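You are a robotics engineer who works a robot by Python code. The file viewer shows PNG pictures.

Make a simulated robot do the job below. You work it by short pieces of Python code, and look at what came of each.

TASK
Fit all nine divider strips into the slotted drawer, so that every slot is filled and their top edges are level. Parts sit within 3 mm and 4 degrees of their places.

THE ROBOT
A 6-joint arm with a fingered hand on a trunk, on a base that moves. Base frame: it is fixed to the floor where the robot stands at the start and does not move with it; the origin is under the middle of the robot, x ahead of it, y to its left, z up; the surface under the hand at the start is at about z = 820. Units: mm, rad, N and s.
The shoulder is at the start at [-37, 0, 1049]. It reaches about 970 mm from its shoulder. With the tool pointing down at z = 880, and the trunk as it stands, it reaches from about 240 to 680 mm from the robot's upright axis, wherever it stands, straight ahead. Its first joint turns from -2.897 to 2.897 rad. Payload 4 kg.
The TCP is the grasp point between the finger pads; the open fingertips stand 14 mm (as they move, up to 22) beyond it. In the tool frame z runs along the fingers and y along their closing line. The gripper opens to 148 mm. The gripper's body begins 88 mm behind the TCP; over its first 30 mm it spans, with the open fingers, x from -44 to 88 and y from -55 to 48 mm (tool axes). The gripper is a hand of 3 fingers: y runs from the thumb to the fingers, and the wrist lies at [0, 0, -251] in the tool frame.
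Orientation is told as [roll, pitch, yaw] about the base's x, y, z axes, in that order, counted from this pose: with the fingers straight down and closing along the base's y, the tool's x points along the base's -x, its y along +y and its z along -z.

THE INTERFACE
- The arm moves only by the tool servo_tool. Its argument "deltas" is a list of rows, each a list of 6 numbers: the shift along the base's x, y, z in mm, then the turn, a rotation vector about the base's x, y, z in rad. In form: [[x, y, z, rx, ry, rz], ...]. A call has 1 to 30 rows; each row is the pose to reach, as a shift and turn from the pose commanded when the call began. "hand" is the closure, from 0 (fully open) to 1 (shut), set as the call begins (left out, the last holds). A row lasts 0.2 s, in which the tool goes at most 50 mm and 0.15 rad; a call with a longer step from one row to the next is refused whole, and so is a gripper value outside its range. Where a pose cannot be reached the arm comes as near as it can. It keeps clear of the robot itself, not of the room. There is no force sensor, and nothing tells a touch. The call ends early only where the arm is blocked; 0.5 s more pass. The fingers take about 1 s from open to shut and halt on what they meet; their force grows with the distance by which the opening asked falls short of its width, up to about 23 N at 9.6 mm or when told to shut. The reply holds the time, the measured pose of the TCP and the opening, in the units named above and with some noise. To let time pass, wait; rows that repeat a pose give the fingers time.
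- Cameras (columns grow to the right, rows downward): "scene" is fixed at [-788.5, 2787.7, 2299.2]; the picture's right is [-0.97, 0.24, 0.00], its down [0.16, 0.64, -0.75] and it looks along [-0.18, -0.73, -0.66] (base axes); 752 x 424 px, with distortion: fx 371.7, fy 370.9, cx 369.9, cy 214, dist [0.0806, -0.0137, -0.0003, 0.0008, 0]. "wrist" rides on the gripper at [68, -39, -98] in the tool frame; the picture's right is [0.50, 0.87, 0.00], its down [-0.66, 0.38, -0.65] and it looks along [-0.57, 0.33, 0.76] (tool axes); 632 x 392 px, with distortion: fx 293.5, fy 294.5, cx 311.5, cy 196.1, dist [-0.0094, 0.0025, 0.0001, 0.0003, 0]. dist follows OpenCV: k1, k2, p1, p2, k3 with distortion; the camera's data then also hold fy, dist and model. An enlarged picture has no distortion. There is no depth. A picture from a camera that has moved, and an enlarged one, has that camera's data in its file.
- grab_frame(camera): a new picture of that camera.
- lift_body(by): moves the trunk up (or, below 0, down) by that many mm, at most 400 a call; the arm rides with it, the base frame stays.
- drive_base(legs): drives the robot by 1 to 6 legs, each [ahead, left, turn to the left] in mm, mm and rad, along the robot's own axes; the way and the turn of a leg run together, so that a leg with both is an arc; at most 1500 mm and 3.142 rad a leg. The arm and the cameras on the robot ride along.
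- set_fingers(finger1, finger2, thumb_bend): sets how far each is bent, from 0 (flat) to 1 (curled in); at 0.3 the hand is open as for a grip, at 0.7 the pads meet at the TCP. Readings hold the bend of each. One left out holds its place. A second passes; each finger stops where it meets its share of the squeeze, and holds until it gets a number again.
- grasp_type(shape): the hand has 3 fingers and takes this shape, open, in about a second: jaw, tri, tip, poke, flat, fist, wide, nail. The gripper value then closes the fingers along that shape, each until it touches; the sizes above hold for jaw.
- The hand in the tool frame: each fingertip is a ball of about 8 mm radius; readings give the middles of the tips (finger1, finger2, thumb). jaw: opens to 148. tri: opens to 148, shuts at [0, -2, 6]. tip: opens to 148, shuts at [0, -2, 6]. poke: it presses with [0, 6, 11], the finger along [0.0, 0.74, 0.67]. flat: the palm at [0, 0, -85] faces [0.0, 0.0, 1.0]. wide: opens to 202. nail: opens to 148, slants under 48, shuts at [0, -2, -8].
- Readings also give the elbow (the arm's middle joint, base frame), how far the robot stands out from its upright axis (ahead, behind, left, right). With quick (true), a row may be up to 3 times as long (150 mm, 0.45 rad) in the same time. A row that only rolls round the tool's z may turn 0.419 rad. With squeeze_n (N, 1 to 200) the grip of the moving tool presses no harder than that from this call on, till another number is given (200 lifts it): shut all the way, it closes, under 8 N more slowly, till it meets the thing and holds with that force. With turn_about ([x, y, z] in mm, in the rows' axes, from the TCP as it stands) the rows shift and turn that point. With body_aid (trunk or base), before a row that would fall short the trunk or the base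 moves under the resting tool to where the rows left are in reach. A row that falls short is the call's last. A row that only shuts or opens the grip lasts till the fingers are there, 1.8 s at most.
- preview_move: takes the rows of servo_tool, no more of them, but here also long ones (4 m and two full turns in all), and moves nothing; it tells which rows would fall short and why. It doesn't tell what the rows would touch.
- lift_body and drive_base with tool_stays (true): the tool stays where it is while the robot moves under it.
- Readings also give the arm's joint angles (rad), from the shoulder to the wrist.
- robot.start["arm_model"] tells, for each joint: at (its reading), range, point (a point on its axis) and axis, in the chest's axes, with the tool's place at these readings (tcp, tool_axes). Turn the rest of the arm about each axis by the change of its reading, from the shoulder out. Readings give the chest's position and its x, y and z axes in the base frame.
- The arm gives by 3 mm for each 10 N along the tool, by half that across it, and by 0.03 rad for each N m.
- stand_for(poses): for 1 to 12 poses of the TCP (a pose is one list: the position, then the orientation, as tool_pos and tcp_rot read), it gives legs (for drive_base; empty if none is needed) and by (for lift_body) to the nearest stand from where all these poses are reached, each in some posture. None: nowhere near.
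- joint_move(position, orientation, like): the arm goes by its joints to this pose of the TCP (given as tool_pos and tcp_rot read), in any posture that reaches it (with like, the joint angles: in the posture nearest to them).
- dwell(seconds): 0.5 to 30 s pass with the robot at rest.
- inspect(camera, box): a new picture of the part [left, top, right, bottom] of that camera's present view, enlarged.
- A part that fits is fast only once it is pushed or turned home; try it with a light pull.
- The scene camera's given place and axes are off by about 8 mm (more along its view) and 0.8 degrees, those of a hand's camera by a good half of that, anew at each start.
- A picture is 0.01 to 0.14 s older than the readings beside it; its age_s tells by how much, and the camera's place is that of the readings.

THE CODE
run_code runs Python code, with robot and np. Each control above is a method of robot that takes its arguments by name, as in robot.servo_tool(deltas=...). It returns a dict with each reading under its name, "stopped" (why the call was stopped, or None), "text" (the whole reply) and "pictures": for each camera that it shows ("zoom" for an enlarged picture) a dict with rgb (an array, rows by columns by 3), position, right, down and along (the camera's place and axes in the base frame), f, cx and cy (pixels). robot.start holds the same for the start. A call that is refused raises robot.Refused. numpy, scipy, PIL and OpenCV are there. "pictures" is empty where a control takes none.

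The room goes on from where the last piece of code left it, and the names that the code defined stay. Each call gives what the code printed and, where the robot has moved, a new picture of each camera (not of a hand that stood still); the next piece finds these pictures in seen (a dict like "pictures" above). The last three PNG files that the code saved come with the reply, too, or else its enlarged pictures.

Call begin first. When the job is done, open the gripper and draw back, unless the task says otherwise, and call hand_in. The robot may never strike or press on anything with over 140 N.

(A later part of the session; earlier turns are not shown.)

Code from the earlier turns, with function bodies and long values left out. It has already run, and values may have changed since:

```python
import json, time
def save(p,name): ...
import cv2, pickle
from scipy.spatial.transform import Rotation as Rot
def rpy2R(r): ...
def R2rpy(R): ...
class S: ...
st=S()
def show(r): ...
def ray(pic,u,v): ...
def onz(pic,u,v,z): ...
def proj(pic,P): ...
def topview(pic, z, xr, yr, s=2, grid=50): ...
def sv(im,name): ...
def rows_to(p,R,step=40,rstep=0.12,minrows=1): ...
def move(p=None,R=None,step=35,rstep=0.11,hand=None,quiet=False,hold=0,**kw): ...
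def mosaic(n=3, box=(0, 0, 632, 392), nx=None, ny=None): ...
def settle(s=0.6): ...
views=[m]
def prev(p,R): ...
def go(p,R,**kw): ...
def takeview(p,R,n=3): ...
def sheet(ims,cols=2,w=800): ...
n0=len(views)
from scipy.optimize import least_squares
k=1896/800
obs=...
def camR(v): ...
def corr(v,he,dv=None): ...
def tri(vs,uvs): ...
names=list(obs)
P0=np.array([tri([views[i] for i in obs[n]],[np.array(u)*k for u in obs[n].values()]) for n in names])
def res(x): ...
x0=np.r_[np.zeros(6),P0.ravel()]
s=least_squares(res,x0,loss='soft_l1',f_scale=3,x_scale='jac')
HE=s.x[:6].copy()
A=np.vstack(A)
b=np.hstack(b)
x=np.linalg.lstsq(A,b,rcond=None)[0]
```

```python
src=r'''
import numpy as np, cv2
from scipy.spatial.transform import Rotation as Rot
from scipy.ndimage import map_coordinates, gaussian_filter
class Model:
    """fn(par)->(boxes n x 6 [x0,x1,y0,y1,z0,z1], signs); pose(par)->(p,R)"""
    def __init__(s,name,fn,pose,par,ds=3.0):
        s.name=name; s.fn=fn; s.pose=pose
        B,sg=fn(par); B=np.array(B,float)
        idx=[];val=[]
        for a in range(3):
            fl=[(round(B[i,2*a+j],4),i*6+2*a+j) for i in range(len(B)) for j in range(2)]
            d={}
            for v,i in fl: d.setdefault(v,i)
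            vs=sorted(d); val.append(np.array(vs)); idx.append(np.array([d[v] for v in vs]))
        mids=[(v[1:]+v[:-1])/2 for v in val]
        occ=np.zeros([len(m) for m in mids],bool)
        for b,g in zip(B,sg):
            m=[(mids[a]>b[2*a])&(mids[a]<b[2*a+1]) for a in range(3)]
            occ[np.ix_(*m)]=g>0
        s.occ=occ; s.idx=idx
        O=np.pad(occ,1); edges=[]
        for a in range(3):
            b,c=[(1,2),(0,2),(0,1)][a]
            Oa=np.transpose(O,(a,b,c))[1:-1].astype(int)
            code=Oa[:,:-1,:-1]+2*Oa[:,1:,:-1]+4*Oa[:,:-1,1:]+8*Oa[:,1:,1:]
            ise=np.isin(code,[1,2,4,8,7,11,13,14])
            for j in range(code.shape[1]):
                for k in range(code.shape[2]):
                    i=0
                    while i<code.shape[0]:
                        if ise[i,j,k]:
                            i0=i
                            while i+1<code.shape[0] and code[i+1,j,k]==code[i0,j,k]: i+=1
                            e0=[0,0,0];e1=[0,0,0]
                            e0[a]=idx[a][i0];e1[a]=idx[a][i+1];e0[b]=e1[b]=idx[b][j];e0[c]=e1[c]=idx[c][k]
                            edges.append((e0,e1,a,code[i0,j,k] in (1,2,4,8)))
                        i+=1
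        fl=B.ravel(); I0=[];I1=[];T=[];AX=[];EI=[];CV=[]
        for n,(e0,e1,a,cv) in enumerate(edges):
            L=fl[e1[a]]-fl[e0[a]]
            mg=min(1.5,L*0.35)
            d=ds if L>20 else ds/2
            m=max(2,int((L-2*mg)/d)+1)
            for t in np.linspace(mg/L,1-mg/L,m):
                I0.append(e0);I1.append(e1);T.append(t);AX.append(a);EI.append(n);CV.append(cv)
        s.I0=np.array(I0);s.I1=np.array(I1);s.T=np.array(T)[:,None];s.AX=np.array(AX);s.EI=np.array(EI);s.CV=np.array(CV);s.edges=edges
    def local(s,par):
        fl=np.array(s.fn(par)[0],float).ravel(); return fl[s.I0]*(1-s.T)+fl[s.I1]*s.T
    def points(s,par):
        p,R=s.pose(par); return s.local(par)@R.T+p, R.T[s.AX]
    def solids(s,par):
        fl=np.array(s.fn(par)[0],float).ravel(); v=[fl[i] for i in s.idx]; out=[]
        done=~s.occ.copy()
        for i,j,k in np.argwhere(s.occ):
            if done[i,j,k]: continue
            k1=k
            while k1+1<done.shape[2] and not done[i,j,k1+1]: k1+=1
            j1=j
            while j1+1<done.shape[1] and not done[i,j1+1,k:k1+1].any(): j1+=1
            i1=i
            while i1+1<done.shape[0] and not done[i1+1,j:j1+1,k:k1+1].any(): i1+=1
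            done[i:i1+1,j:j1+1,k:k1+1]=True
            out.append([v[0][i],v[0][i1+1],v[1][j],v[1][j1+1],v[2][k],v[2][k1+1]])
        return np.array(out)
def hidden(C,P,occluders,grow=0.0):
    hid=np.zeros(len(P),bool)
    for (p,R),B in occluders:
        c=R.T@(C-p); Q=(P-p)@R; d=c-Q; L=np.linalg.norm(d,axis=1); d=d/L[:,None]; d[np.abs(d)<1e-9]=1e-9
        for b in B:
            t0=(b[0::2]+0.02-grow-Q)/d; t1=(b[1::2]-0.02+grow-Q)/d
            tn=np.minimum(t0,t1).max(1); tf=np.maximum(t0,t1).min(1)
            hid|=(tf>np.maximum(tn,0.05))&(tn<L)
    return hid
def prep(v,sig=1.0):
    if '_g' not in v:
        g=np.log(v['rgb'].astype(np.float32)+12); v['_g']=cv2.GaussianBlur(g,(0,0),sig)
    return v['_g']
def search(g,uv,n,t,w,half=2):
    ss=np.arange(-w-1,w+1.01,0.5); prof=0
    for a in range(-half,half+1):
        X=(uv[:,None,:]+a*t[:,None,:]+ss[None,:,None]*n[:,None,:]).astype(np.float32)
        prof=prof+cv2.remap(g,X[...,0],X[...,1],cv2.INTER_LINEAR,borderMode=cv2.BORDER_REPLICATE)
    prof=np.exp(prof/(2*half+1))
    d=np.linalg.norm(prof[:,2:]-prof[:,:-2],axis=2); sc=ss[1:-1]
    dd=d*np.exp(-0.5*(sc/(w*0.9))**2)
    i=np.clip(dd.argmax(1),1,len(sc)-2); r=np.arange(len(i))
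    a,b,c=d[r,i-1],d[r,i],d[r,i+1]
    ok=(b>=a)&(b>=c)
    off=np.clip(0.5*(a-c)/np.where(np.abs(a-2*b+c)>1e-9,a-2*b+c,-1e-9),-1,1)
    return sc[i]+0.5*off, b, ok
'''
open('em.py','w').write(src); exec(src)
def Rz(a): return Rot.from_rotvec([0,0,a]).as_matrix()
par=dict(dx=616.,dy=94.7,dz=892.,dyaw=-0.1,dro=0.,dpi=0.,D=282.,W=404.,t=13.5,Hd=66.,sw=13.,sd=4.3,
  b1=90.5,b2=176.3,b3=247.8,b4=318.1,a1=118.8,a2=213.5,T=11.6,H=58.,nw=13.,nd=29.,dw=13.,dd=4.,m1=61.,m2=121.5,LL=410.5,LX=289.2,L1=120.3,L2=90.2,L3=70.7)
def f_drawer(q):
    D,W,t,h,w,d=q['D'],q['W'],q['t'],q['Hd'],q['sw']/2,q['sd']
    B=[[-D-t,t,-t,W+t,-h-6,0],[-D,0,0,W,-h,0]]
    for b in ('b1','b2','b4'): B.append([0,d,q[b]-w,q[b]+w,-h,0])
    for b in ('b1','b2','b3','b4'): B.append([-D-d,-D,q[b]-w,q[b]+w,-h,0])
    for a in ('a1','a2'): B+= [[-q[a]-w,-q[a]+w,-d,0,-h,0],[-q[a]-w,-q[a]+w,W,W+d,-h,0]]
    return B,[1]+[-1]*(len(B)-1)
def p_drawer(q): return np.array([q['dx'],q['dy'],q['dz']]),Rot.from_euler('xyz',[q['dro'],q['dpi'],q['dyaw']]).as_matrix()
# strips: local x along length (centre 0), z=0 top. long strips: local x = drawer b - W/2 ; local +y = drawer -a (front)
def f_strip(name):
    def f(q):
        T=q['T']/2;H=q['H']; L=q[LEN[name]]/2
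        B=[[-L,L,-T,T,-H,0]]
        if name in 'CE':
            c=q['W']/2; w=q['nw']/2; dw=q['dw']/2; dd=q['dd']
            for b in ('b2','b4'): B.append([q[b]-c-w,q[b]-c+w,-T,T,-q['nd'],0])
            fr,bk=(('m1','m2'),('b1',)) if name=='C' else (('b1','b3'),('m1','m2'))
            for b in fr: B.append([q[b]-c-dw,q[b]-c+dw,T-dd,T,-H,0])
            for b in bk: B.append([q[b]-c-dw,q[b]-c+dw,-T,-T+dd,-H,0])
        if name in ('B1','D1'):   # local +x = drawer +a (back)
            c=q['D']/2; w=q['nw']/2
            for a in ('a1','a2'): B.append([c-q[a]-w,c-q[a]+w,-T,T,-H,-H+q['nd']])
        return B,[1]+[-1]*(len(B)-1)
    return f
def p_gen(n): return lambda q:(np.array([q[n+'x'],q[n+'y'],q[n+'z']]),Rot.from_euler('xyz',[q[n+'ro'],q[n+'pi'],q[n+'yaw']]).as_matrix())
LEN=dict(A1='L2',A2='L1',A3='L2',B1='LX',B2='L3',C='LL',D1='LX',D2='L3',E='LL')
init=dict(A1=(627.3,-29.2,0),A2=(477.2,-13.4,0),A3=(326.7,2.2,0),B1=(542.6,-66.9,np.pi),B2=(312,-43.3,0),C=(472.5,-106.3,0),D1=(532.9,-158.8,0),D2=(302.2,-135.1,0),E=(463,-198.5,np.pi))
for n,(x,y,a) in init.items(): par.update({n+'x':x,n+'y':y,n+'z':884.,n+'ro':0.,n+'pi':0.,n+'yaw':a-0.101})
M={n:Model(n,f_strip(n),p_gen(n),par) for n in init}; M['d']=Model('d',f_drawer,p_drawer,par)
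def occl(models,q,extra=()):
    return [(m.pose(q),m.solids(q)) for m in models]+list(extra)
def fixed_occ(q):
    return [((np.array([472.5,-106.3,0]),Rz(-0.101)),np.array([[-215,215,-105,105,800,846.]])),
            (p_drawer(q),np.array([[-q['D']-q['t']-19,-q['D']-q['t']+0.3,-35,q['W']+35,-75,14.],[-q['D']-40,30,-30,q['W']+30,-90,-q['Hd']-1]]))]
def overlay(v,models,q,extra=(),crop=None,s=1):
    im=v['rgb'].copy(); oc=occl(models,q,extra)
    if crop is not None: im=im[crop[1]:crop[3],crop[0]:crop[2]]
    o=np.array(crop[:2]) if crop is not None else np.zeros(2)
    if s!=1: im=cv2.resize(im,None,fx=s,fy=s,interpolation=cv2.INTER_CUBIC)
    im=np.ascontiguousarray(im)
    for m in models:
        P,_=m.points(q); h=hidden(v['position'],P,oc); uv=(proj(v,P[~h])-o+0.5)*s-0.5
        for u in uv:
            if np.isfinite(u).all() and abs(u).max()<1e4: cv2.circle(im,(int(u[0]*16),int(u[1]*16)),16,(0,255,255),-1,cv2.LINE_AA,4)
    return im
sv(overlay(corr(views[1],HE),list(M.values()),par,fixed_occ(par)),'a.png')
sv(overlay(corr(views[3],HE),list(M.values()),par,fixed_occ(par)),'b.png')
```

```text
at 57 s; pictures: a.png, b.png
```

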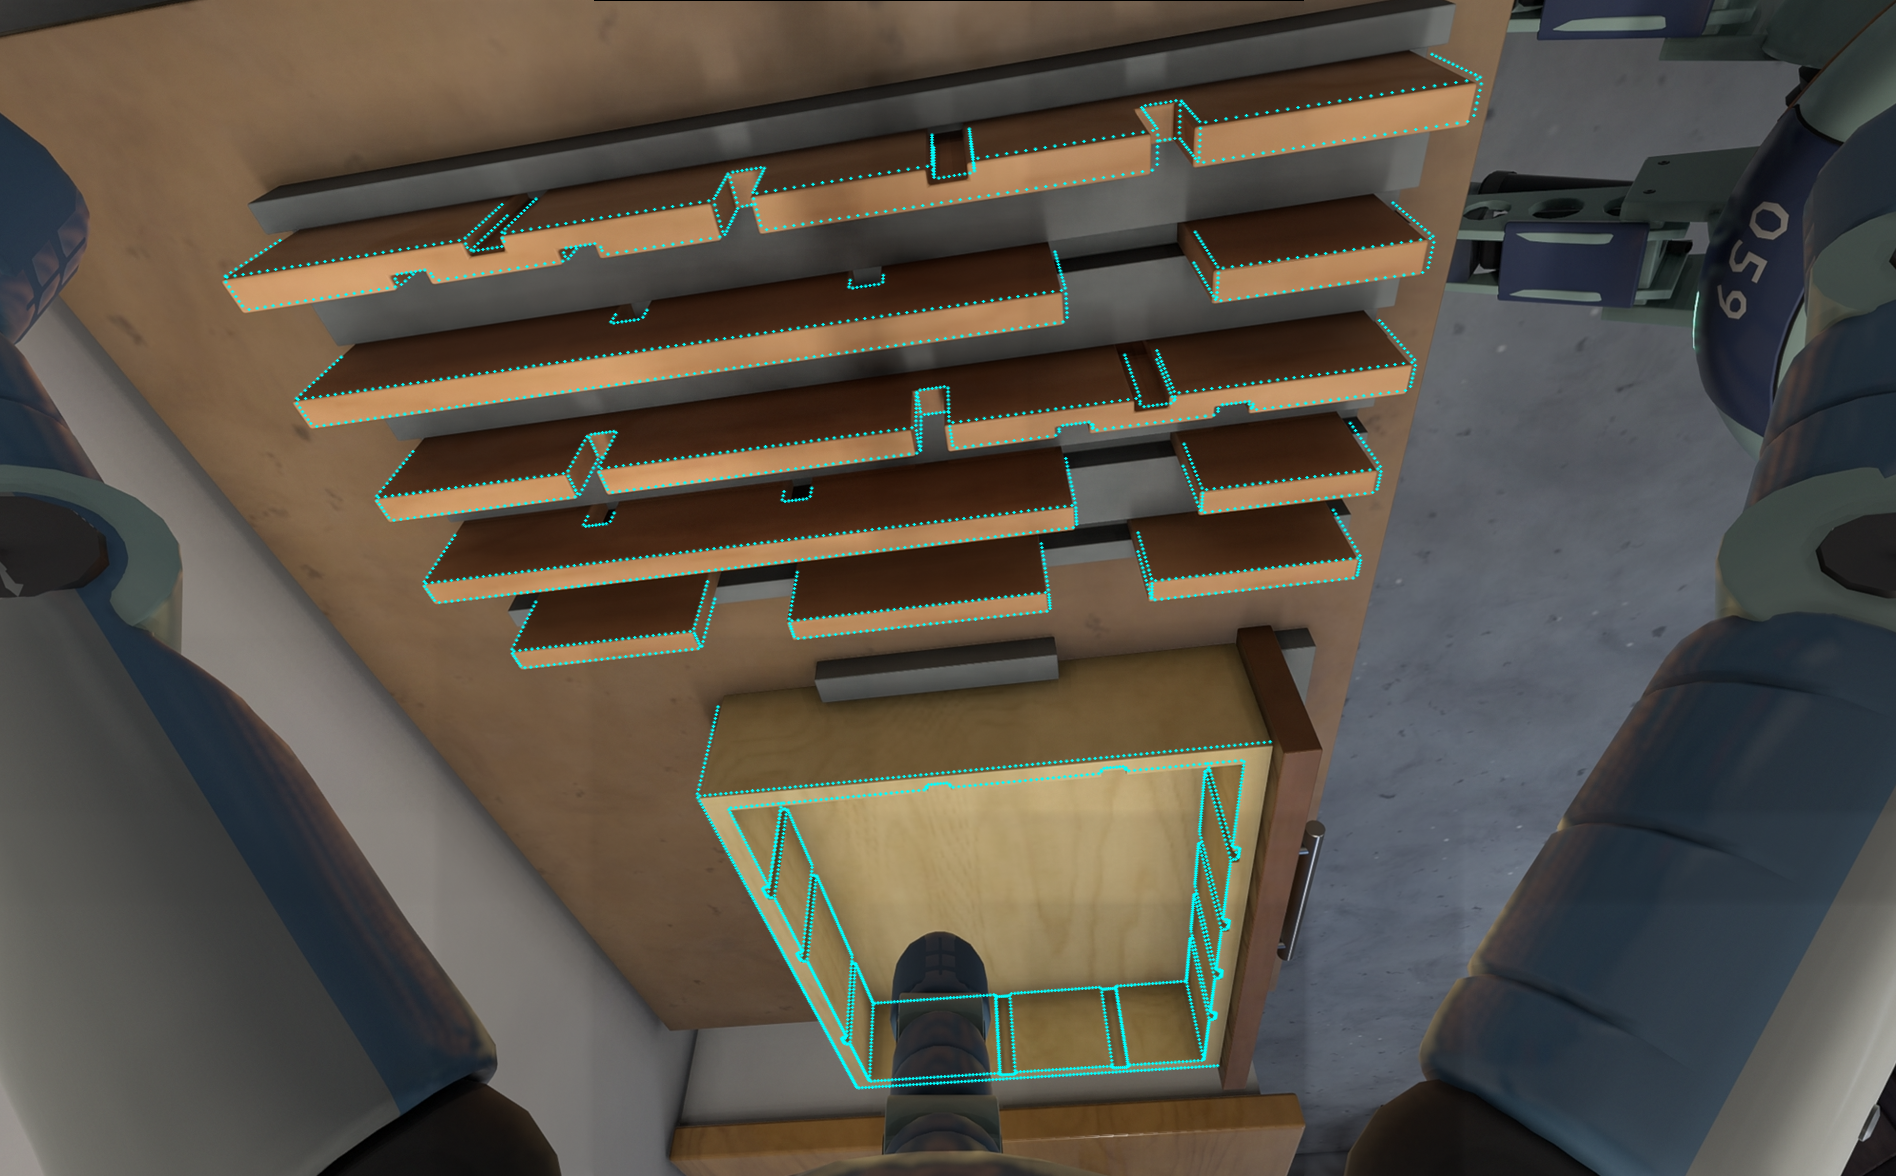

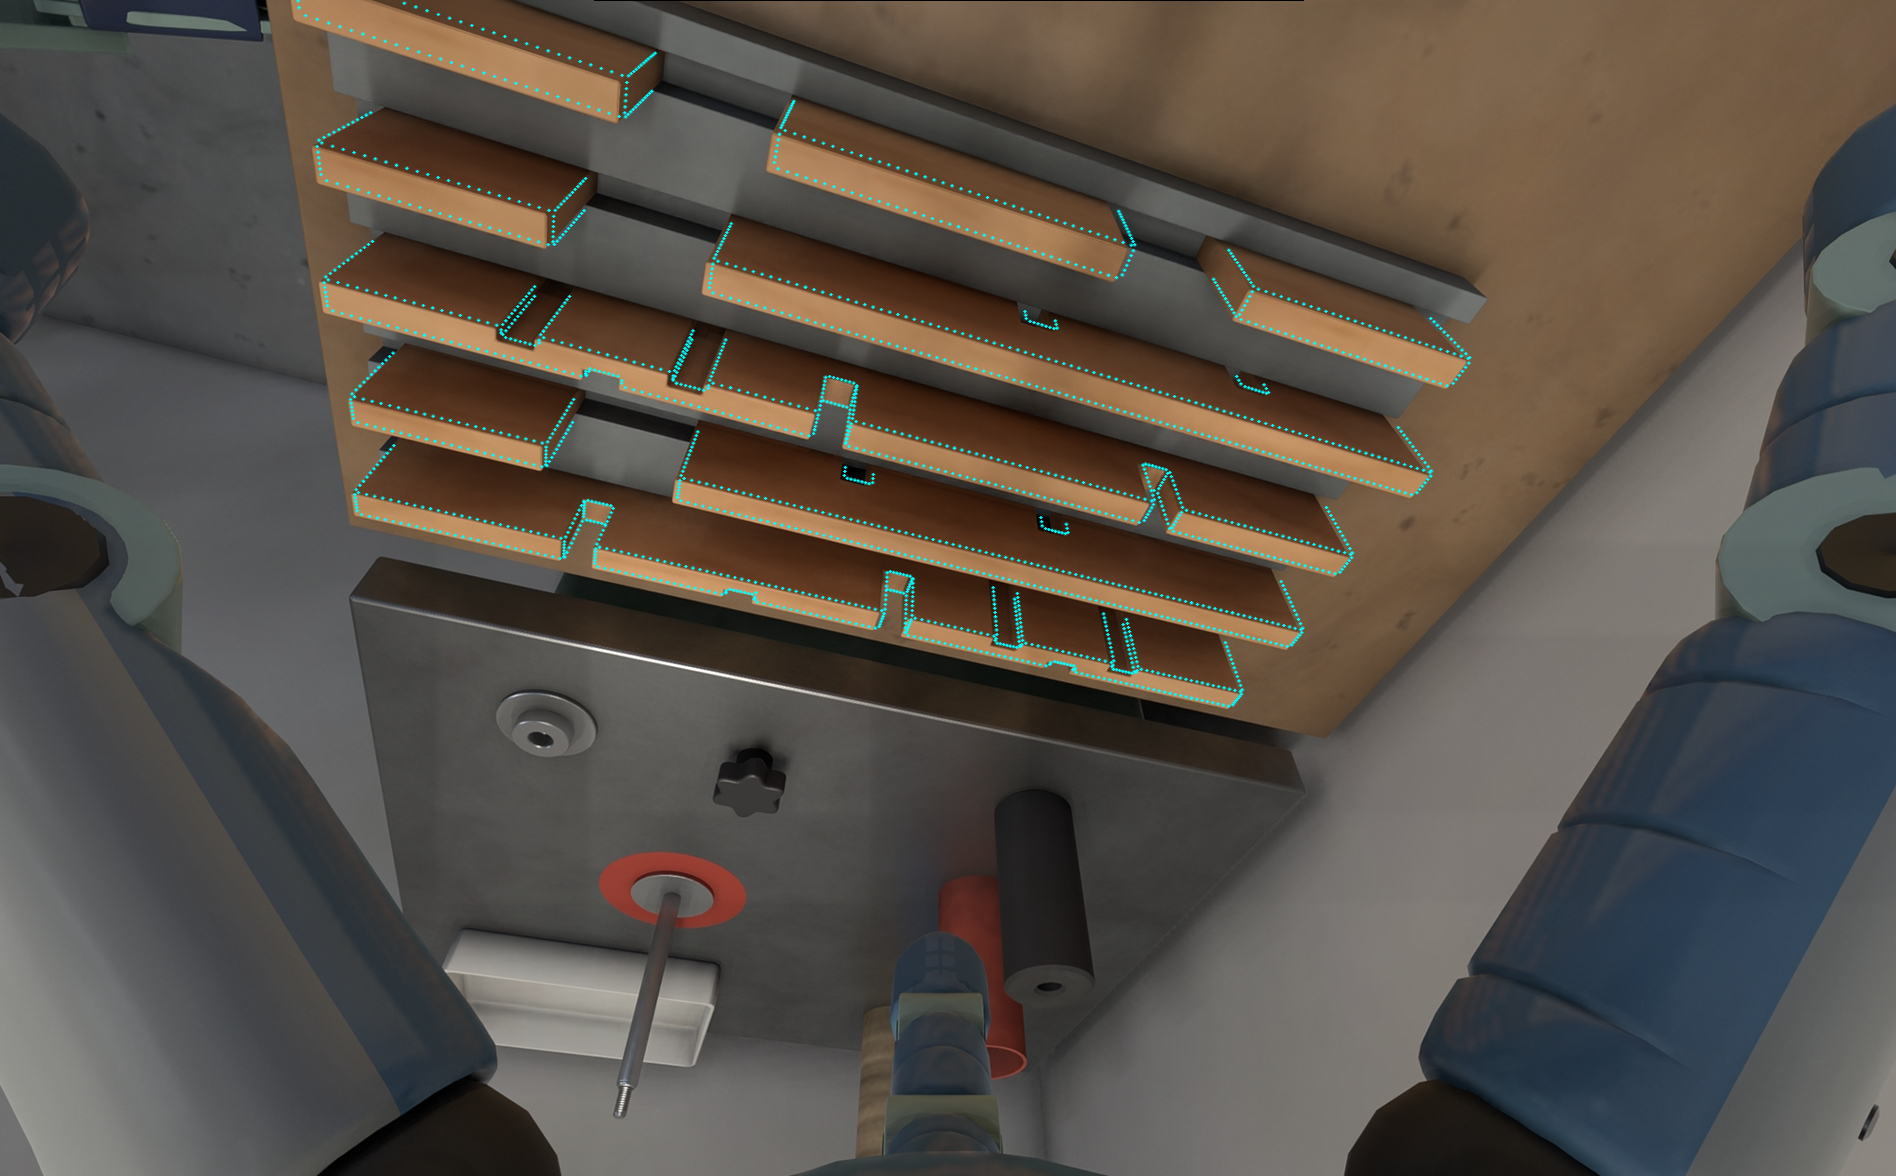

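```python
MASKW=np.zeros((1176,1896),np.uint8)
for pg in ([(0,100),(55,135),(100,220),(65,320),(115,455),(195,530),(195,650),(305,745),(510,1050),(575,1176),(0,1176)],[(1896,90),(1795,180),(1790,330),(1755,460),(1705,560),(1705,615),(1635,680),(1405,1050),(1330,1176),(1896,1176)],[(878,960),(940,920),(998,960),(1012,1145),(1120,1176),(780,1176),(874,1145)]):
    cv2.fillPoly(MASKW,[np.array(pg)],1)
for v in views: v['mask']=MASKW
from scipy.spatial import cKDTree
def viewcam(v,i,q):
    he=np.array([q['he%d'%j] for j in range(6)])
    dv=np.array([q.get('v%s_%d'%(i,j),0.) for j in range(6)])
    c=corr(v,he,dv); c['f']=v['f']*(1+q.get('df',0.)); c['cx']=v['cx']+q.get('dcx',0.)*v['f']; c['cy']=v['cy']+q.get('dcy',0.)*v['f']
    return c
def measure(v,c,models,q,extra,w,thr=5.0,sep=4.0,maxd=750,occ_models=None):
    g=prep(v); oc=occl(occ_models or models,q,extra); Hh,Ww=g.shape[:2]; items=[]
    for m in models:
        P,Dr=m.points(q); uv=proj(c,P)
        ok=np.isfinite(uv).all(1); uv=np.nan_to_num(uv)
        ok&=(uv[:,0]>w+5)&(uv[:,0]<Ww-w-5)&(uv[:,1]>w+5)&(uv[:,1]<Hh-w-5)&(np.linalg.norm(P-c['position'],axis=1)<maxd)
        I=np.where(ok)[0]
        if v.get('mask') is not None: I=I[v['mask'][uv[I,1].astype(int),uv[I,0].astype(int)]==0]
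        if len(I)==0: continue
        I=I[~hidden(c['position'],P[I],oc)]
        if len(I)==0: continue
        t=proj(c,P[I]+0.5*Dr[I])-uv[I]; L=np.linalg.norm(t,axis=1); t=t/L[:,None]
        gd=L>0.25*0.5*c['f']/np.linalg.norm(P[I]-c['position'],axis=1)
        items.append([m,I[gd],uv[I][gd],t[gd]])
    if not items: return []
    U=np.vstack([it[2] for it in items]); Tn=np.vstack([it[3] for it in items]); ID=np.hstack([k*10000+it[0].EI[it[1]] for k,it in enumerate(items)])
    if len(U)==0: return []
    pr=cKDTree(U).query_pairs(14*c['f']/880,output_type='ndarray'); bad=np.zeros(len(U),bool)
    a,b=pr[:,0],pr[:,1]; d=U[a]-U[b]
    perp=np.abs(d[:,0]*Tn[a,1]-d[:,1]*Tn[a,0])
    x=(ID[a]!=ID[b])&(np.abs((Tn[a]*Tn[b]).sum(1))>0.9)&(perp<max(sep,w*0.9))&(perp>0.3); bad[a[x]]=True; bad[b[x]]=True
    out=[];o=0
    for m,I,uv,t in items:
        gd=~bad[o:o+len(I)]; o+=len(I); I,uv,t=I[gd],uv[gd],t[gd]
        if len(I)==0: continue
        n=np.c_[-t[:,1],t[:,0]]; s,stg,ok=search(g,uv,n,t,w); ok&=stg>thr
        if ok.sum(): out.append((m,I[ok],(uv+s[:,None]*n)[ok],n[ok],np.clip(stg[ok]/20,0.3,1)))
    return out
def solve(vs,models,q,free,prior,extra_fn,ws=(8,6,4,3,3),sig=0.6,verbose=True,occ_models=None,**kw):
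    # vs: dict id->view ; prior: name->(mean,sd)
    q=dict(q)
    for w in ws:
        ob={i:measure(v,viewcam(v,i,q),models,q,extra_fn(q),w,occ_models=occ_models,**kw) for i,v in vs.items()}
        def R(q,only=None):
            Ps={m.name:m.points(q)[0] for m in models}; out={}
            for i,v in vs.items():
                if only is not None and str(i)!=only: continue
                c=viewcam(v,i,q); out[i]=np.hstack([np.nan_to_num(((proj(c,Ps[m.name][I])-uv)*n).sum(1)) for m,I,uv,n,wt in ob[i]]+[np.zeros(0)])
            return out
        wt=np.hstack([o[4] for i in vs for o in ob[i]])
        r0d=R(q); r0=np.hstack(list(r0d.values())); J=np.zeros((len(r0),len(free)))
        for j,nm in enumerate(free):
            e=1e-4; q2=dict(q); q2[nm]=q.get(nm,0.)+e
            only=nm[1:].rsplit('_',1)[0] if (nm[0]=='v' and '_' in nm) else None
            rd=dict(r0d); rd.update(R(q2,only)); J[:,j]=(np.hstack(list(rd.values()))-r0)/e
        pm=np.array([prior[n][0]-q.get(n,0.) if n in prior else 0 for n in free]); pw=np.array([1/prior[n][1]**2 if n in prior else 1e-3 for n in free])
        dx=np.zeros(len(free))
        for it in range(12):
            r=r0+J@dx; c=max(sig,w/4*(0.7**it)); W_=wt/(1+(r/c)**2)/(sig**2*8)
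            Hs=J.T@(J*W_[:,None])+np.diag(pw); dx=np.linalg.solve(Hs,-J.T@(W_*r0)+pw*pm)
        for n,d in zip(free,dx): q[n]=q.get(n,0.)+d
        r=r0+J@dx
        if verbose: print('w',w,'n',len(r),'med',np.median(np.abs(r0)).round(2),'->',np.median(np.abs(r)).round(2),'inl',(np.abs(r)<1.5).mean().round(2))
    sd=dict(zip(free,np.sqrt(np.diag(np.linalg.inv(Hs))))); solve.info=(len(r),np.median(np.abs(r)),(np.abs(r)<1.5).mean()); solve.ob=ob
    return q,sd
for j in range(6): par['he%d'%j]=HE[j]
dims=['D','W','t','Hd','sw','sd','b1','b2','b3','b4','a1','a2','T','nw','nd','dw','dd','m1','m2','LL','LX','L1','L2','L3']
free=['dx','dy','dz','dyaw','dro','dpi']+dims+['he%d'%j for j in range(6)]+[n+s for n in init for s in ('x','y','z','yaw','ro','pi')]+['v%d_%d'%(i,j) for i in range(len(views)) for j in range(6)]
prior={'v%d_%d'%(i,j):(0,0.7 if j<3 else 0.002) for i in range(len(views)) for j in range(6)}
prior.update({'he%d'%j:(0,5 if j<3 else 0.01) for j in range(6)})
t0=time.time()
q1,sd=solve(dict(enumerate(views)),list(M.values()),par,free,prior,fixed_occ)
print(time.time()-t0)
def report(q,sd,ns): print(', '.join('%s=%.4g±%.2g'%(n,q[n],sd[n]) if abs(q[n])<1 else '%s=%.2f±%.2g'%(n,q[n],sd[n]) for n in ns))
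report(q1,sd,free[:36])
for n in init: report(q1,sd,[n+s for s in ('x','y','z','yaw','ro','pi')])
for i in range(len(views)): print(i,np.round([q1['v%d_%d'%(i,j)]*(1 if j<3 else 1000) for j in range(6)],2))
```

```text
w 8 n 19032 med 1.65 -> 0.11 inl 0.97
w 6 n 23427 med 0.11 -> 0.11 inl 0.99
w 4 n 23622 med 0.11 -> 0.11 inl 0.99
w 3 n 22986 med 0.1 -> 0.1 inl 1.0
w 3 n 22983 med 0.1 -> 0.1 inl 1.0
25.341469287872314
dx=613.79±0.28, dy=95.31±0.28, dz=894.16±1.6, dyaw=-0.104±0.0011, dro=9.978e-05±0.00055, dpi=-9.668e-05±0.00063, D=280.26±0.3, W=400.32±0.43, t=13.15±0.028, Hd=65.55±0.083, sw=13.16±0.045, sd=4.88±0.034, b1=90.16±0.11, b2=175.13±0.19, b3=244.97±0.27, b4=315.06±0.34, a1=118.21±0.14, a2=212.13±0.23, T=11.52±0.021, nw=13.29±0.073, nd=30.20±0.11, dw=13.26±0.09, dd=4.89±0.043, m1=60.24±0.12, m2=120.17±0.16, LL=407.39±0.46, LX=287.42±0.33, L1=119.50±0.17, L2=89.50±0.13, L3=69.46±0.12, he0=-1.20±0.29, he1=-0.8694±1, he2=-3.90±1.3, he3=-0.009437±0.0006, he4=0.003075±0.00088, he5=0.0003918±0.00099
A1x=625.74±0.33, A1y=-29.34±0.32, A1z=885.96±1.6, A1yaw=-0.1041±0.0017, A1ro=0.0001227±0.004, A1pi=-0.0009645±0.0021
A2x=476.60±0.28, A2y=-13.75±0.27, A2z=885.91±1.6, A2yaw=-0.1033±0.0013, A2ro=-0.007691±0.0041, A2pi=0.0002939±0.0014
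A3x=327.55±0.31, A3y=1.80±0.3, A3z=885.95±1.6, A3yaw=-0.1022±0.0018, A3ro=-0.002444±0.0051, A3pi=0.000375±0.0021
B1x=541.44±0.32, B1y=-66.78±0.31, B1z=885.96±1.6, B1yaw=3.04±0.0011, B1ro=0.003705±0.0032, B1pi=3.616e-05±0.00073
B2x=312.85±0.34, B2y=-42.91±0.33, B2z=885.93±1.6, B2yaw=-0.1023±0.0022, B2ro=-0.0006403±0.005, B2pi=0.0009718±0.0028
Cx=472.10±0.33, Cy=-105.76±0.32, Cz=885.95±1.6, Cyaw=-0.1041±0.0011, Cro=-0.002119±0.0022, Cpi=0.0001246±0.00066
D1x=531.89±0.38, D1y=-158.23±0.37, D1z=885.91±1.6, D1yaw=-0.1039±0.0011, D1ro=-0.004266±0.0035, D1pi=-0.0001865±0.00076
D2x=303.27±0.4, D2y=-134.38±0.39, D2z=885.88±1.6, D2yaw=-0.1024±0.0026, D2ro=-0.001879±0.0058, D2pi=0.000339±0.003
Ex=462.45±0.4, Ey=-197.22±0.4, Ez=885.86±1.6, Eyaw=3.04±0.0011, Ero=0.001747±0.002, Epi=0.0002268±0.00067
0 [-0.63 -0.22  0.51  0.6  -1.03  0.85]
1 [-0.33  0.11  0.56 -0.06  0.91 -0.02]
2 [ 0.25  0.35  0.22  0.04 -0.57  0.22]
3 [ 0.11  0.34 -0.02  1.65 -0.26 -0.58]
4 [0.67 0.71 0.1  2.46 0.31 1.16]
5 [ 0.04 -0.26 -0.42 -0.55 -0.08  0.16]
6 [ 0.44  0.71  0.25  0.63 -0.7   0.84]
7 [-0.02 -0.06  0.75 -0.2   0.71  0.18]
8 [ 0.25 -0.86 -0.19  0.8   0.01 -0.53]
9 [ 0.31 -0.08 -0.54 -0.1  -0.24 -2.72]
10 [ 0.06  0.45 -0.7  -0.87  0.12 -0.05]
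11 [-1.39 -0.43 -0.02  0.16  0.63  0.02]
12 [ 0.24 -0.76 -0.5   0.74 -0.59  0.17]
at 57 s; pictures: none, as the robot has not moved
```

```python
par=dict(q1); par['H']=60.; 
for kx in list(par):
    if kx[0]=='v' and '_' in kx: del par[kx]
pickle.dump(par,open('par.pkl','wb'))
go([470,100,1060],[0,0,-1.6]); go([470,0,1060],[0,0,-0.104])
r=robot.grasp_type(shape='jaw')
def hand(h,n=1,**kw):
    r=robot.servo_tool(deltas=[[0,0,0,0,0,0]]*n,hand=float(h),**kw); st.last=r
    print('hand',h,'w',r['width'],r['bend'],r['fingertips'],r['stopped']); return r
for h in (0.5,0.7,0.8,0.85,0.9,1.0):
    hand(h,3)
    if h==0.9:
        save(robot.grab_frame(camera='wrist')['pictures']['wrist'],'a.png')
        sc=robot.grab_frame(camera='scene')['pictures']['scene']; u=proj(sc,st.p+[0,0,50]); print(u)
        save(robot.inspect(camera='scene',box=[int(u[0]-30),int(u[1]-20),int(u[0]+30),int(u[1]+20)])['pictures']['zoom'],'b.png')
for sh in ('tri','tip','nail'):
    robot.grasp_type(shape=sh); print(sh)
    for h in (0.7,0.8,0.9): hand(h,3)
save(robot.grab_frame(camera='wrist')['pictures']['wrist'],'c.png')
robot.grasp_type(shape='jaw')
```

```text
cmd [ 470.  100. 1060.] [ 0.   0.  -1.6] meas [470.8, 99.1, 1060.8] [-0.001, -0.002, -1.601] w 198.1
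cmd [ 470.    0. 1060.] [-0.     0.    -0.104] meas [469.8, -2.0, 1060.7] [0.003, 0.003, -0.106] w 198.1
hand 0.5 w 73.5 [0.5, 0.5, 0.5] [[38.6, 22.7, 6.0], [-38.9, 22.1, 6.3], [0.1, -44.7, 4.9]] None
hand 0.7 w 45.5 [0.58, 0.58, 0.58] [[26.0, 15.1, 4.5], [-26.2, 14.8, 5.4], [0.0, -30.3, 5.5]] None
hand 0.8 w 28.1 [0.62, 0.62, 0.62] [[19.1, 11.4, 6.2], [-19.0, 10.8, 5.8], [0.3, -23.4, 5.9]] None
hand 0.85 w 21.6 [0.64, 0.64, 0.64] [[15.7, 9.0, 5.8], [-16.1, 9.1, 7.0], [0.8, -18.7, 6.7]] None
hand 0.9 w 15.0 [0.66, 0.66, 0.66] [[13.1, 7.2, 4.8], [-13.3, 7.2, 5.2], [0.1, -15.5, 5.6]] None
[ 86.74622155 111.04986694]
hand 1.0 w 0.0 [0.71, 0.71, 0.7] [[4.9, 4.1, 5.9], [-5.1, 3.8, 5.0], [0.3, -5.3, 6.7]] None
tri
hand 0.7 w 44.0 [0.58, 0.58, 0.58] [[25.7, 14.8, 5.9], [-26.4, 14.1, 5.3], [-0.1, -29.8, 6.0]] None
hand 0.8 w 28.5 [0.62, 0.62, 0.62] [[19.9, 12.0, 7.2], [-19.1, 11.7, 6.5], [-0.8, -21.8, 6.6]] None
hand 0.9 w 14.4 [0.66, 0.66, 0.66] [[12.7, 6.7, 5.5], [-12.9, 7.2, 5.9], [0.4, -15.5, 5.9]] None
tip
hand 0.7 w 44.2 [0.58, 0.58, 0.58] [[26.5, 15.4, 6.1], [-24.9, 14.4, 5.7], [0.1, -30.4, 6.2]] None
hand 0.8 w 29.0 [0.63, 0.63, 0.62] [[19.7, 11.0, 6.1], [-19.1, 10.9, 5.8], [0.0, -22.9, 6.9]] None
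hand 0.9 w 14.2 [0.66, 0.66, 0.66] [[13.2, 7.2, 6.7], [-12.3, 6.7, 6.3], [-0.5, -15.1, 5.6]] None
nail
hand 0.7 w 42.6 [0.62, 0.63, 0.51] [[26.5, 14.3, -8.1], [-25.4, 14.9, -7.9], [0.4, -30.2, -7.7]] None
hand 0.8 w 28.8 [0.68, 0.67, 0.56] [[18.4, 11.8, -8.8], [-18.9, 10.7, -8.5], [-0.4, -22.7, -8.0]] None
hand 0.9 w 15.0 [0.71, 0.72, 0.59] [[13.1, 7.2, -8.0], [-12.5, 7.3, -9.1], [-1.1, -15.4, -7.6]] None
at 93 s; pictures: scene, wrist, a.png, b.png, c.png
```

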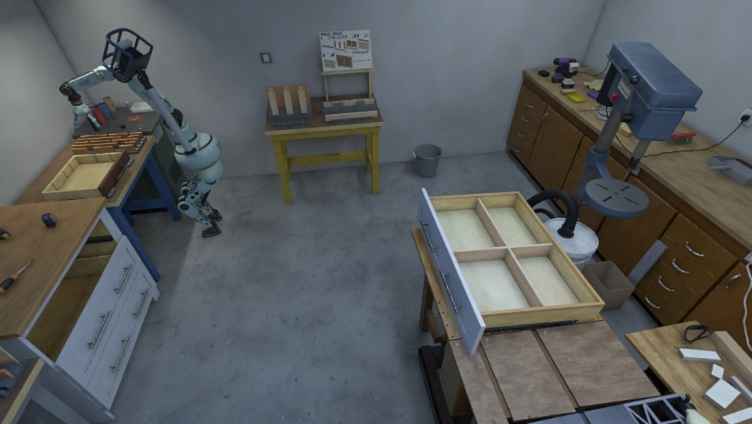

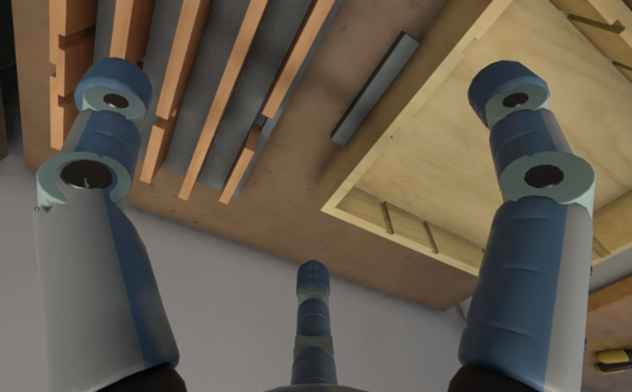

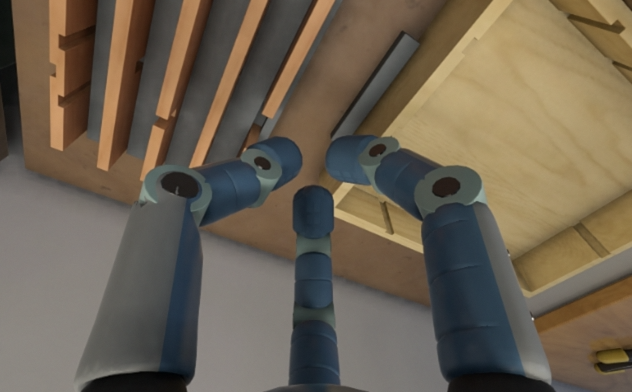

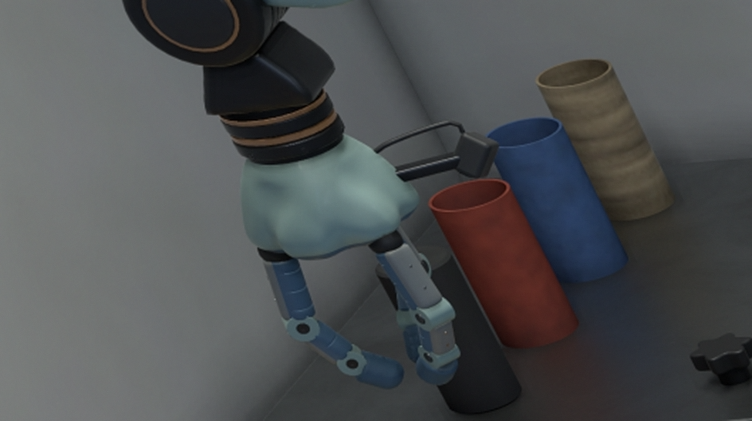

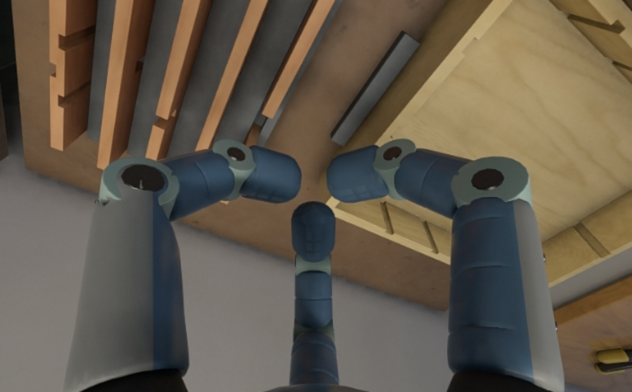

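```python
hand(0.82,5); settle()
mh=mosaic(3,box=(120,100,520,300)); sv(mh['rgb'],'a.png')
# nominal camera in the tool frame, from the views (mean) with the fitted correction
def toolcam():
    ps=[];Rs=[]
    for i,v in enumerate(views):
        c=viewcam(v,'x',par); Rt=rpy2R(v['tcp_rot']); ps.append(Rt.T@(c['position']-v['tool_pos'])); Rs.append(Rt.T@camR(c))
    return np.mean(ps,0),Rot.from_matrix(Rs).mean().as_matrix()
cp,cR=toolcam(); print(cp,cR)
def tcam(v): 
    o=dict(v); o.update(position=cp,right=cR[:,0],down=cR[:,1],along=cR[:,2]); return o
c=tcam(mh)
print(proj(c,np.array(st.last['fingertips'])))
# rectified views of the thumb plane and finger 1 plane
def planeview(c,o,e1,e2,r1,r2,s=8):
    A,B=np.meshgrid(np.arange(r1[0],r1[1],1/s),np.arange(r2[0],r2[1],1/s)); P=o+A[...,None]*e1+B[...,None]*e2
    uv=np.nan_to_num(proj(c,P),nan=-10).astype(np.float32); im=cv2.remap(c['rgb'],uv[...,0],uv[...,1],cv2.INTER_CUBIC)
    for a in range(int(np.ceil(r1[0]/10)*10),r1[1],10):
        x=int((a-r1[0])*s); cv2.line(im,(x,0),(x,im.shape[0]),(0,255,255),1); cv2.putText(im,str(a),(x+2,12),0,0.4,(255,255,0),1)
    for b in range(int(np.ceil(r2[0]/10)*10),r2[1],10):
        y=int((b-r2[0])*s); cv2.line(im,(0,y),(im.shape[1],y),(0,255,255),1); cv2.putText(im,str(b),(2,y-2),0,0.4,(255,255,0),1)
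    return im
sv(planeview(c,np.zeros(3),np.array([0,-1.,0]),np.array([0,0,1.]),(0,100),(-60,30)),'b.png')
```

```text
hand 0.82 w 25.9 [0.63, 0.63, 0.63] [[18.1, 11.6, 6.5], [-19.0, 10.9, 5.5], [-0.8, -21.9, 5.3]] None
[ 70.86297987 -41.82108855 -99.8842321 ] [[ 0.50110651 -0.65004773 -0.5712532 ]
 [ 0.86538355  0.37496873  0.33243009]
 [-0.00189334 -0.660936    0.75043988]]
[[710.526813   179.12286836]
 [577.84198965 340.07699301]
 [444.14631016 181.64531455]]
at 97 s; pictures: scene, wrist, a.png, b.png
```

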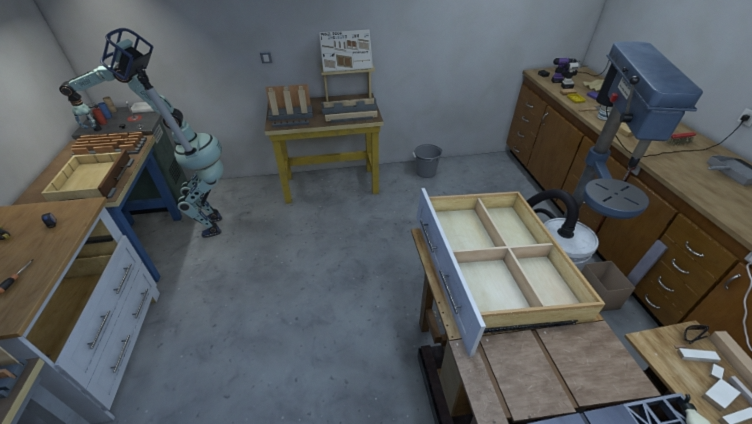

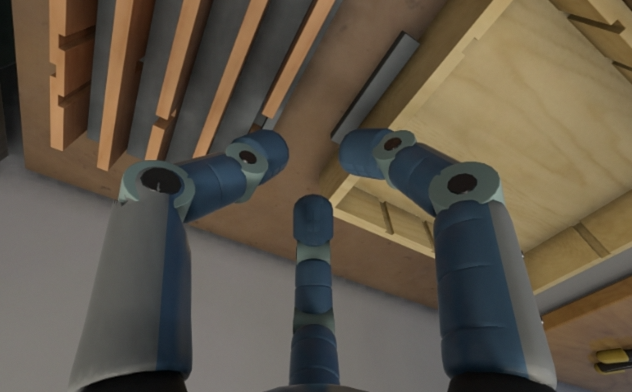

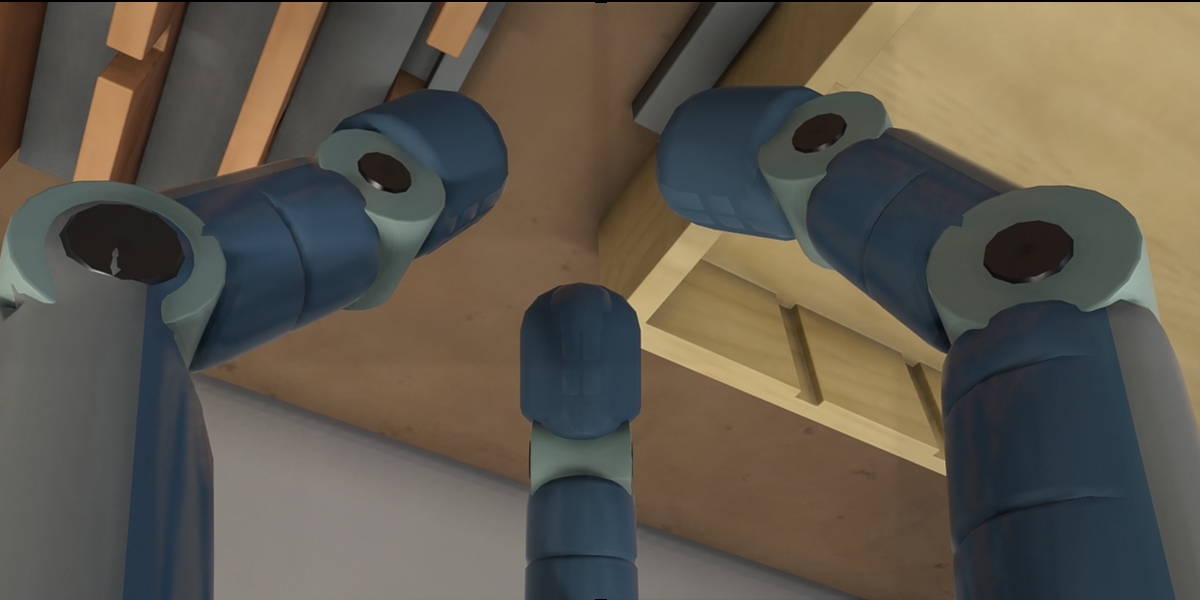

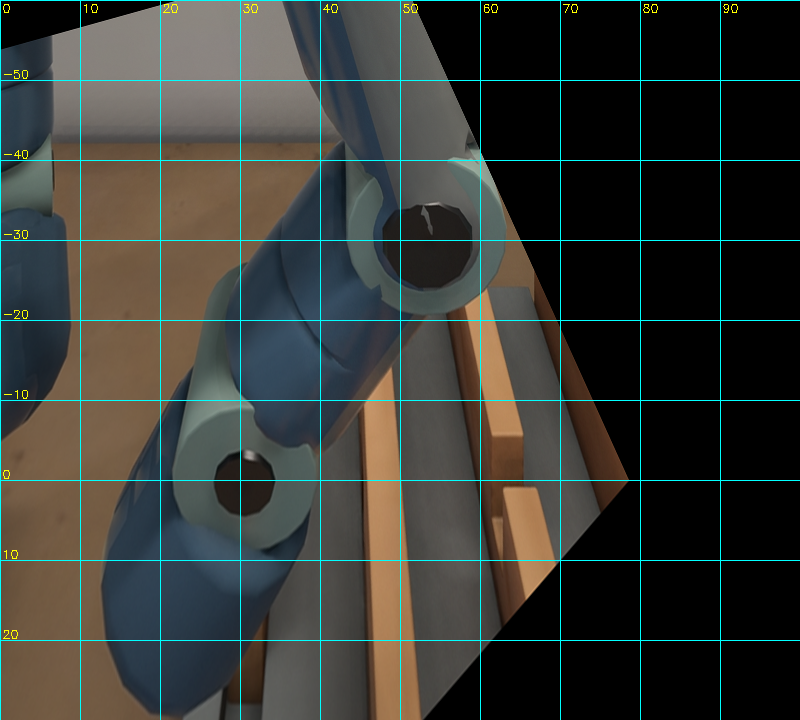

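```python
def campose_tool(pic):
    # tool pose implied by the picture's camera data (corrected)
    pic=dict(pic); pic.setdefault('tool_pos',np.array(st.last['tool_pos']))
    c=viewcam(pic,'x',par); Rt=camR(c)@cR.T; return c['position']-Rt@cp, Rt
def quick():
    p=robot.grab_frame(camera='wrist')['pictures']['wrist']; return campose_tool(p)
def errs():
    p,R=quick(); return np.round(np.r_[p-st.p,1000*Rot.from_matrix(R@st.R.T).as_rotvec()],2)
go([480,280,1000],[0,0,-1.675]); settle(1); print(errs())
base=st.p.copy(); bR=st.R.copy()
def rel():
    p,R=quick(); return np.round(np.r_[p-base,1000*Rot.from_matrix(R@bR.T).as_rotvec()],2)
for dx in (0.3,0.6,0.9,1.2,1.5,2,1.7,1.4,1.1,0.8,0.5,0):
    move(base+[dx,0,0],bR,quiet=True); settle(0.6); print('x',dx,rel(),np.round(np.array(st.last['tool_pos'])-base,1))
for a in (1,2,3,4,6,5,4,3,2,0):
    move(base,Rz(a/1000)@bR,quiet=True); settle(0.6); print('yaw',a,rel(),np.round(np.array(st.last['tool_pos'])-base,1))
for z in (-5,-10,-20,-30):
    move(base+[0,0,z],bR,quiet=True); settle(0.6); print('z',z,rel(),np.round(np.array(st.last['tool_pos'])-base,1))
```

```text
cmd [ 480.  280. 1000.] [ 0.     0.    -1.675] meas [479.7, 278.7, 1000.7] [-0.004, -0.002, -1.673] w 25.9
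[-0.42 -1.24  0.32  3.2   1.52  4.2 ]
x 0.3 [-0.42 -1.24  0.32  3.16  1.55  4.22] [-0.5 -1.4  1.1]
x 0.6 [-0.42 -1.25  0.33  3.1   1.53  4.24] [-0.5 -1.4  1.1]
x 0.9 [ 0.21 -0.44  1.4   3.44  1.59  3.4 ] [ 0.9 -1.9  0.8]
x 1.2 [ 0.21 -0.44  1.4   3.44  1.59  3.4 ] [ 0.9 -1.9  0.7]
x 1.5 [ 0.21 -0.44  1.4   3.44  1.59  3.4 ] [ 0.9 -1.9  0.7]
x 2 [ 0.96 -0.94 -0.22  2.33  1.43  3.85] [ 1.8 -1.   0.2]
x 1.7 [ 0.97 -0.93 -0.22  2.37  1.39  3.87] [ 1.8 -1.   0.2]
x 1.4 [0.86 0.05 1.13 2.74 2.37 2.34] [ 1.4 -0.4  0.5]
x 1.1 [0.87 0.06 1.13 2.74 2.33 2.37] [ 1.4 -0.4  0.5]
x 0.8 [ 0.15 -2.01 -0.99  1.54  2.57  3.93] [ 1.  -1.3  0.3]
x 0.5 [ 0.13 -0.95  1.09  5.29  0.7   3.89] [ 0.5 -0.8  1.1]
x 0 [ 0.23 -0.95  1.1   5.26  0.69  3.89] [ 0.5 -0.8  1.1]
yaw 1 [ 0.23 -0.95  1.1   5.26  0.69  3.89] [ 0.5 -0.8  1.1]
yaw 2 [ 0.22 -0.95  1.1   5.24  0.78  3.86] [ 0.5 -0.8  1.1]
yaw 3 [ 0.13 -0.95  1.1   5.26  0.72  3.92] [ 0.5 -0.8  1.1]
yaw 4 [ 0.23 -0.95  1.1   5.26  0.69  3.89] [ 0.5 -0.8  1.1]
yaw 6 [ 0.22 -0.95  1.09  5.24  0.81  3.89] [ 0.5 -0.8  1.1]
yaw 5 [ 0.13 -0.95  1.1   5.23  0.72  3.94] [ 0.5 -0.8  1.1]
yaw 4 [ 0.23 -0.95  1.1   5.26  0.69  3.89] [ 0.5 -0.8  1.1]
yaw 3 [ 0.23 -0.95  1.1   5.26  0.69  3.89] [ 0.5 -0.8  1.1]
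yaw 2 [ 0.23 -0.95  1.1   5.26  0.69  3.89] [ 0.5 -0.8  1.1]
yaw 0 [ 0.13 -0.95  1.1   5.26  0.72  3.92] [ 0.5 -0.8  1.1]
z -5 [-1.29 -1.22 -5.11  2.79  3.25  2.89] [-0.6 -1.6 -3.6]
z -10 [-0.4  -0.63 -7.89  0.9   0.8   2.11] [ 0.1 -1.1 -9. ]
z -20 [ -1.66  -1.77 -20.23   2.01   2.54   3.7 ] [ -0.8  -1.6 -18.5]
z -30 [ -1.21  -1.63 -29.78   2.46  -0.1    3.61] [ -1.5  -0.6 -29.1]
at 127 s; pictures: scene, wrist
```

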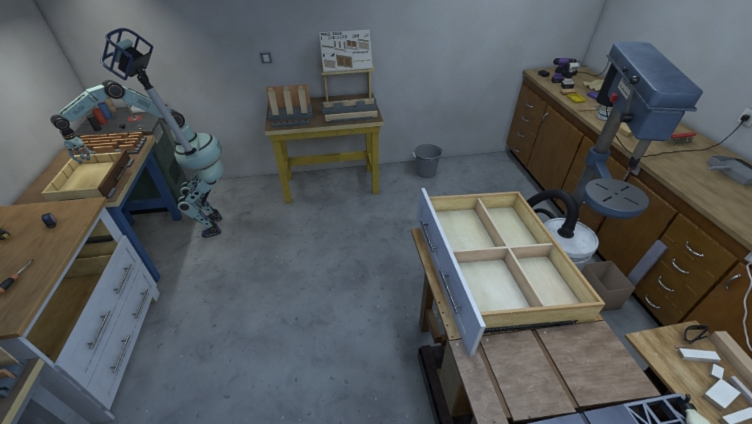

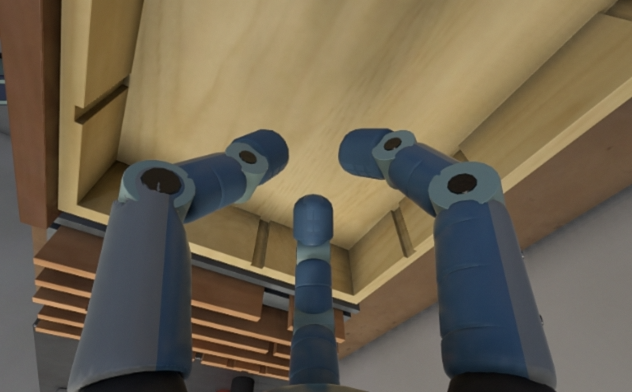

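```python
def handmask(v,rt=None):
    c=tcam(v); mk=np.zeros(v['rgb'].shape[:2],np.uint8)
    tips=np.array(v.get('tips',st.last['fingertips']))
    for tp,d in zip(tips,([0.866,0.5],[-0.866,0.5],[0,-1.])):
        r=float(np.dot(tp[:2],d)); d=np.array(d)
        e=r-22
        ch=[(r,tp[2],10.5),(32+e*0.9,-11.7,11.5),(52+e*0.6,-37.8,12.5),(39,-90,14)]
        for a,b in zip(ch[:-1],ch[1:]):
            for t in np.linspace(0,1,14):
                rr,z,rad=np.array(a)*(1-t)+np.array(b)*t
                P=np.r_[d*rr,z]; dv=P-cp; L=np.linalg.norm(dv); dv/=L
                e1=np.cross(dv,[0,0,1.]); e1/=np.linalg.norm(e1); e2=np.cross(dv,e1); an=np.linspace(0,6.283,20)[:,None]
                uv=proj(c,P+rad*(np.cos(an)*e1+np.sin(an)*e2))
                if np.isfinite(uv).all(): cv2.fillConvexPoly(mk,np.clip(uv,-5000,8000).astype(np.int32),1)
    return mk
def shot(n=2,box=(0,0,632,392)):
    v=mosaic(n,box); v['tips']=st.last['fingertips']; v['mask']=handmask(v); return v
VP={'v0_%d'%j:(0,1.5 if j<3 else 0.004) for j in range(6)}
def toolpose(v,q,i=0):
    c=viewcam(v,i,q); Rt=camR(c)@cR.T; return c['position']-Rt@cp,Rt
def locate(v,models,ws=(10,6,3,2),occ_models=None):
    q,sd=solve({0:v},models,par,list(VP),VP,fixed_occ,ws=ws,verbose=False,occ_models=occ_models)
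    return toolpose(v,q),q,sd
def relv():
    v=shot(2); (p,R),q,sd=locate(v,[M['d']])
    relv.v=v; relv.q=q
    return np.round(np.r_[p-base,1000*Rot.from_matrix(R@bR.T).as_rotvec()],2),np.round(solve.info,2)
base=st.p.copy()
t0=time.time(); print(relv(),time.time()-t0)
im=overlay(viewcam(relv.v,0,relv.q),[M['d']],par,fixed_occ(par)); im[relv.v['mask']>0]//=2; sv(im,'a.png')
for dx in (0.3,0.6,1.0,0.7,0.3,0):
    move(base+[dx,0,0],bR,quiet=True); settle(0.6); print('x',dx,relv())
for a in (1,2,4,3,2,0):
    move(base,Rz(a/1000)@bR,quiet=True); settle(0.6); print('yaw',a,relv())
for z in (5,10,20,10,5,0):
    move(base+[0,0,z],bR,quiet=True); settle(0.6); print('z',z,relv())
```

```text
(array([-1.46, -1.16,  0.84,  3.32,  1.84,  3.41]), array([5.35e+02, 1.40e-01, 1.00e+00])) 7.338491916656494
x 0.3 (array([-1.48, -1.15,  0.8 ,  3.21,  1.75,  3.46]), array([5.37e+02, 1.40e-01, 1.00e+00]))
x 0.6 (array([-1.45, -1.14,  0.84,  3.3 ,  1.86,  3.43]), array([5.34e+02, 1.40e-01, 1.00e+00]))
x 1.0 (array([-0.21, -0.42,  0.84,  3.24,  1.93,  3.37]), array([5.22e+02, 1.50e-01, 1.00e+00]))
x 0.7 (array([-0.22, -0.43,  0.82,  3.17,  1.97,  3.36]), array([5.27e+02, 1.40e-01, 1.00e+00]))
x 0.3 (array([-0.19, -0.42,  0.84,  3.24,  2.04,  3.3 ]), array([5.29e+02, 1.50e-01, 1.00e+00]))
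x 0 (array([-1.19, -0.19,  0.83,  3.16,  1.81,  3.36]), array([5.25e+02, 1.50e-01, 1.00e+00]))
yaw 1 (array([-1.2 , -0.21,  0.83,  3.26,  1.78,  3.39]), array([5.09e+02, 1.40e-01, 1.00e+00]))
yaw 2 (array([-1.2 , -0.2 ,  0.8 ,  3.14,  1.8 ,  3.37]), array([5.14e+02, 1.40e-01, 1.00e+00]))
yaw 4 (array([-1.17, -0.2 ,  0.83,  3.21,  1.88,  3.32]), array([5.21e+02, 1.50e-01, 1.00e+00]))
yaw 3 (array([-1.18, -0.19,  0.81,  3.12,  1.81,  3.35]), array([5.14e+02, 1.40e-01, 1.00e+00]))
yaw 2 (array([-1.19, -0.18,  0.81,  3.09,  1.83,  3.37]), array([5.23e+02, 1.40e-01, 1.00e+00]))
yaw 0 (array([-1.21, -0.21,  0.81,  3.19,  1.77,  3.36]), array([5.15e+02, 1.40e-01, 1.00e+00]))
z 5 (array([-1.25, -0.65,  5.95,  3.15,  2.03,  3.34]), array([5.17e+02, 1.30e-01, 1.00e+00]))
z 10 (array([-1.1 , -0.74, 10.3 ,  3.37,  1.8 ,  3.39]), array([5.39e+02, 1.40e-01, 1.00e+00]))
z 20 (array([-1.3 , -0.99, 20.81,  3.2 ,  2.25,  3.25]), array([5.18e+02, 1.50e-01, 1.00e+00]))
z 10 (array([-1.54, -1.04, 10.77,  3.5 ,  1.77,  3.41]), array([5.24e+02, 1.40e-01, 1.00e+00]))
z 5 (array([-1.39, -0.56,  5.18,  3.25,  1.96,  3.32]), array([5.32e+02, 1.60e-01, 1.00e+00]))
z 0 (array([-1.43, -0.51,  0.84,  3.25,  1.94,  3.45]), array([5.26e+02, 1.60e-01, 1.00e+00]))
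at 145 s; pictures: scene, wrist, a.png
```

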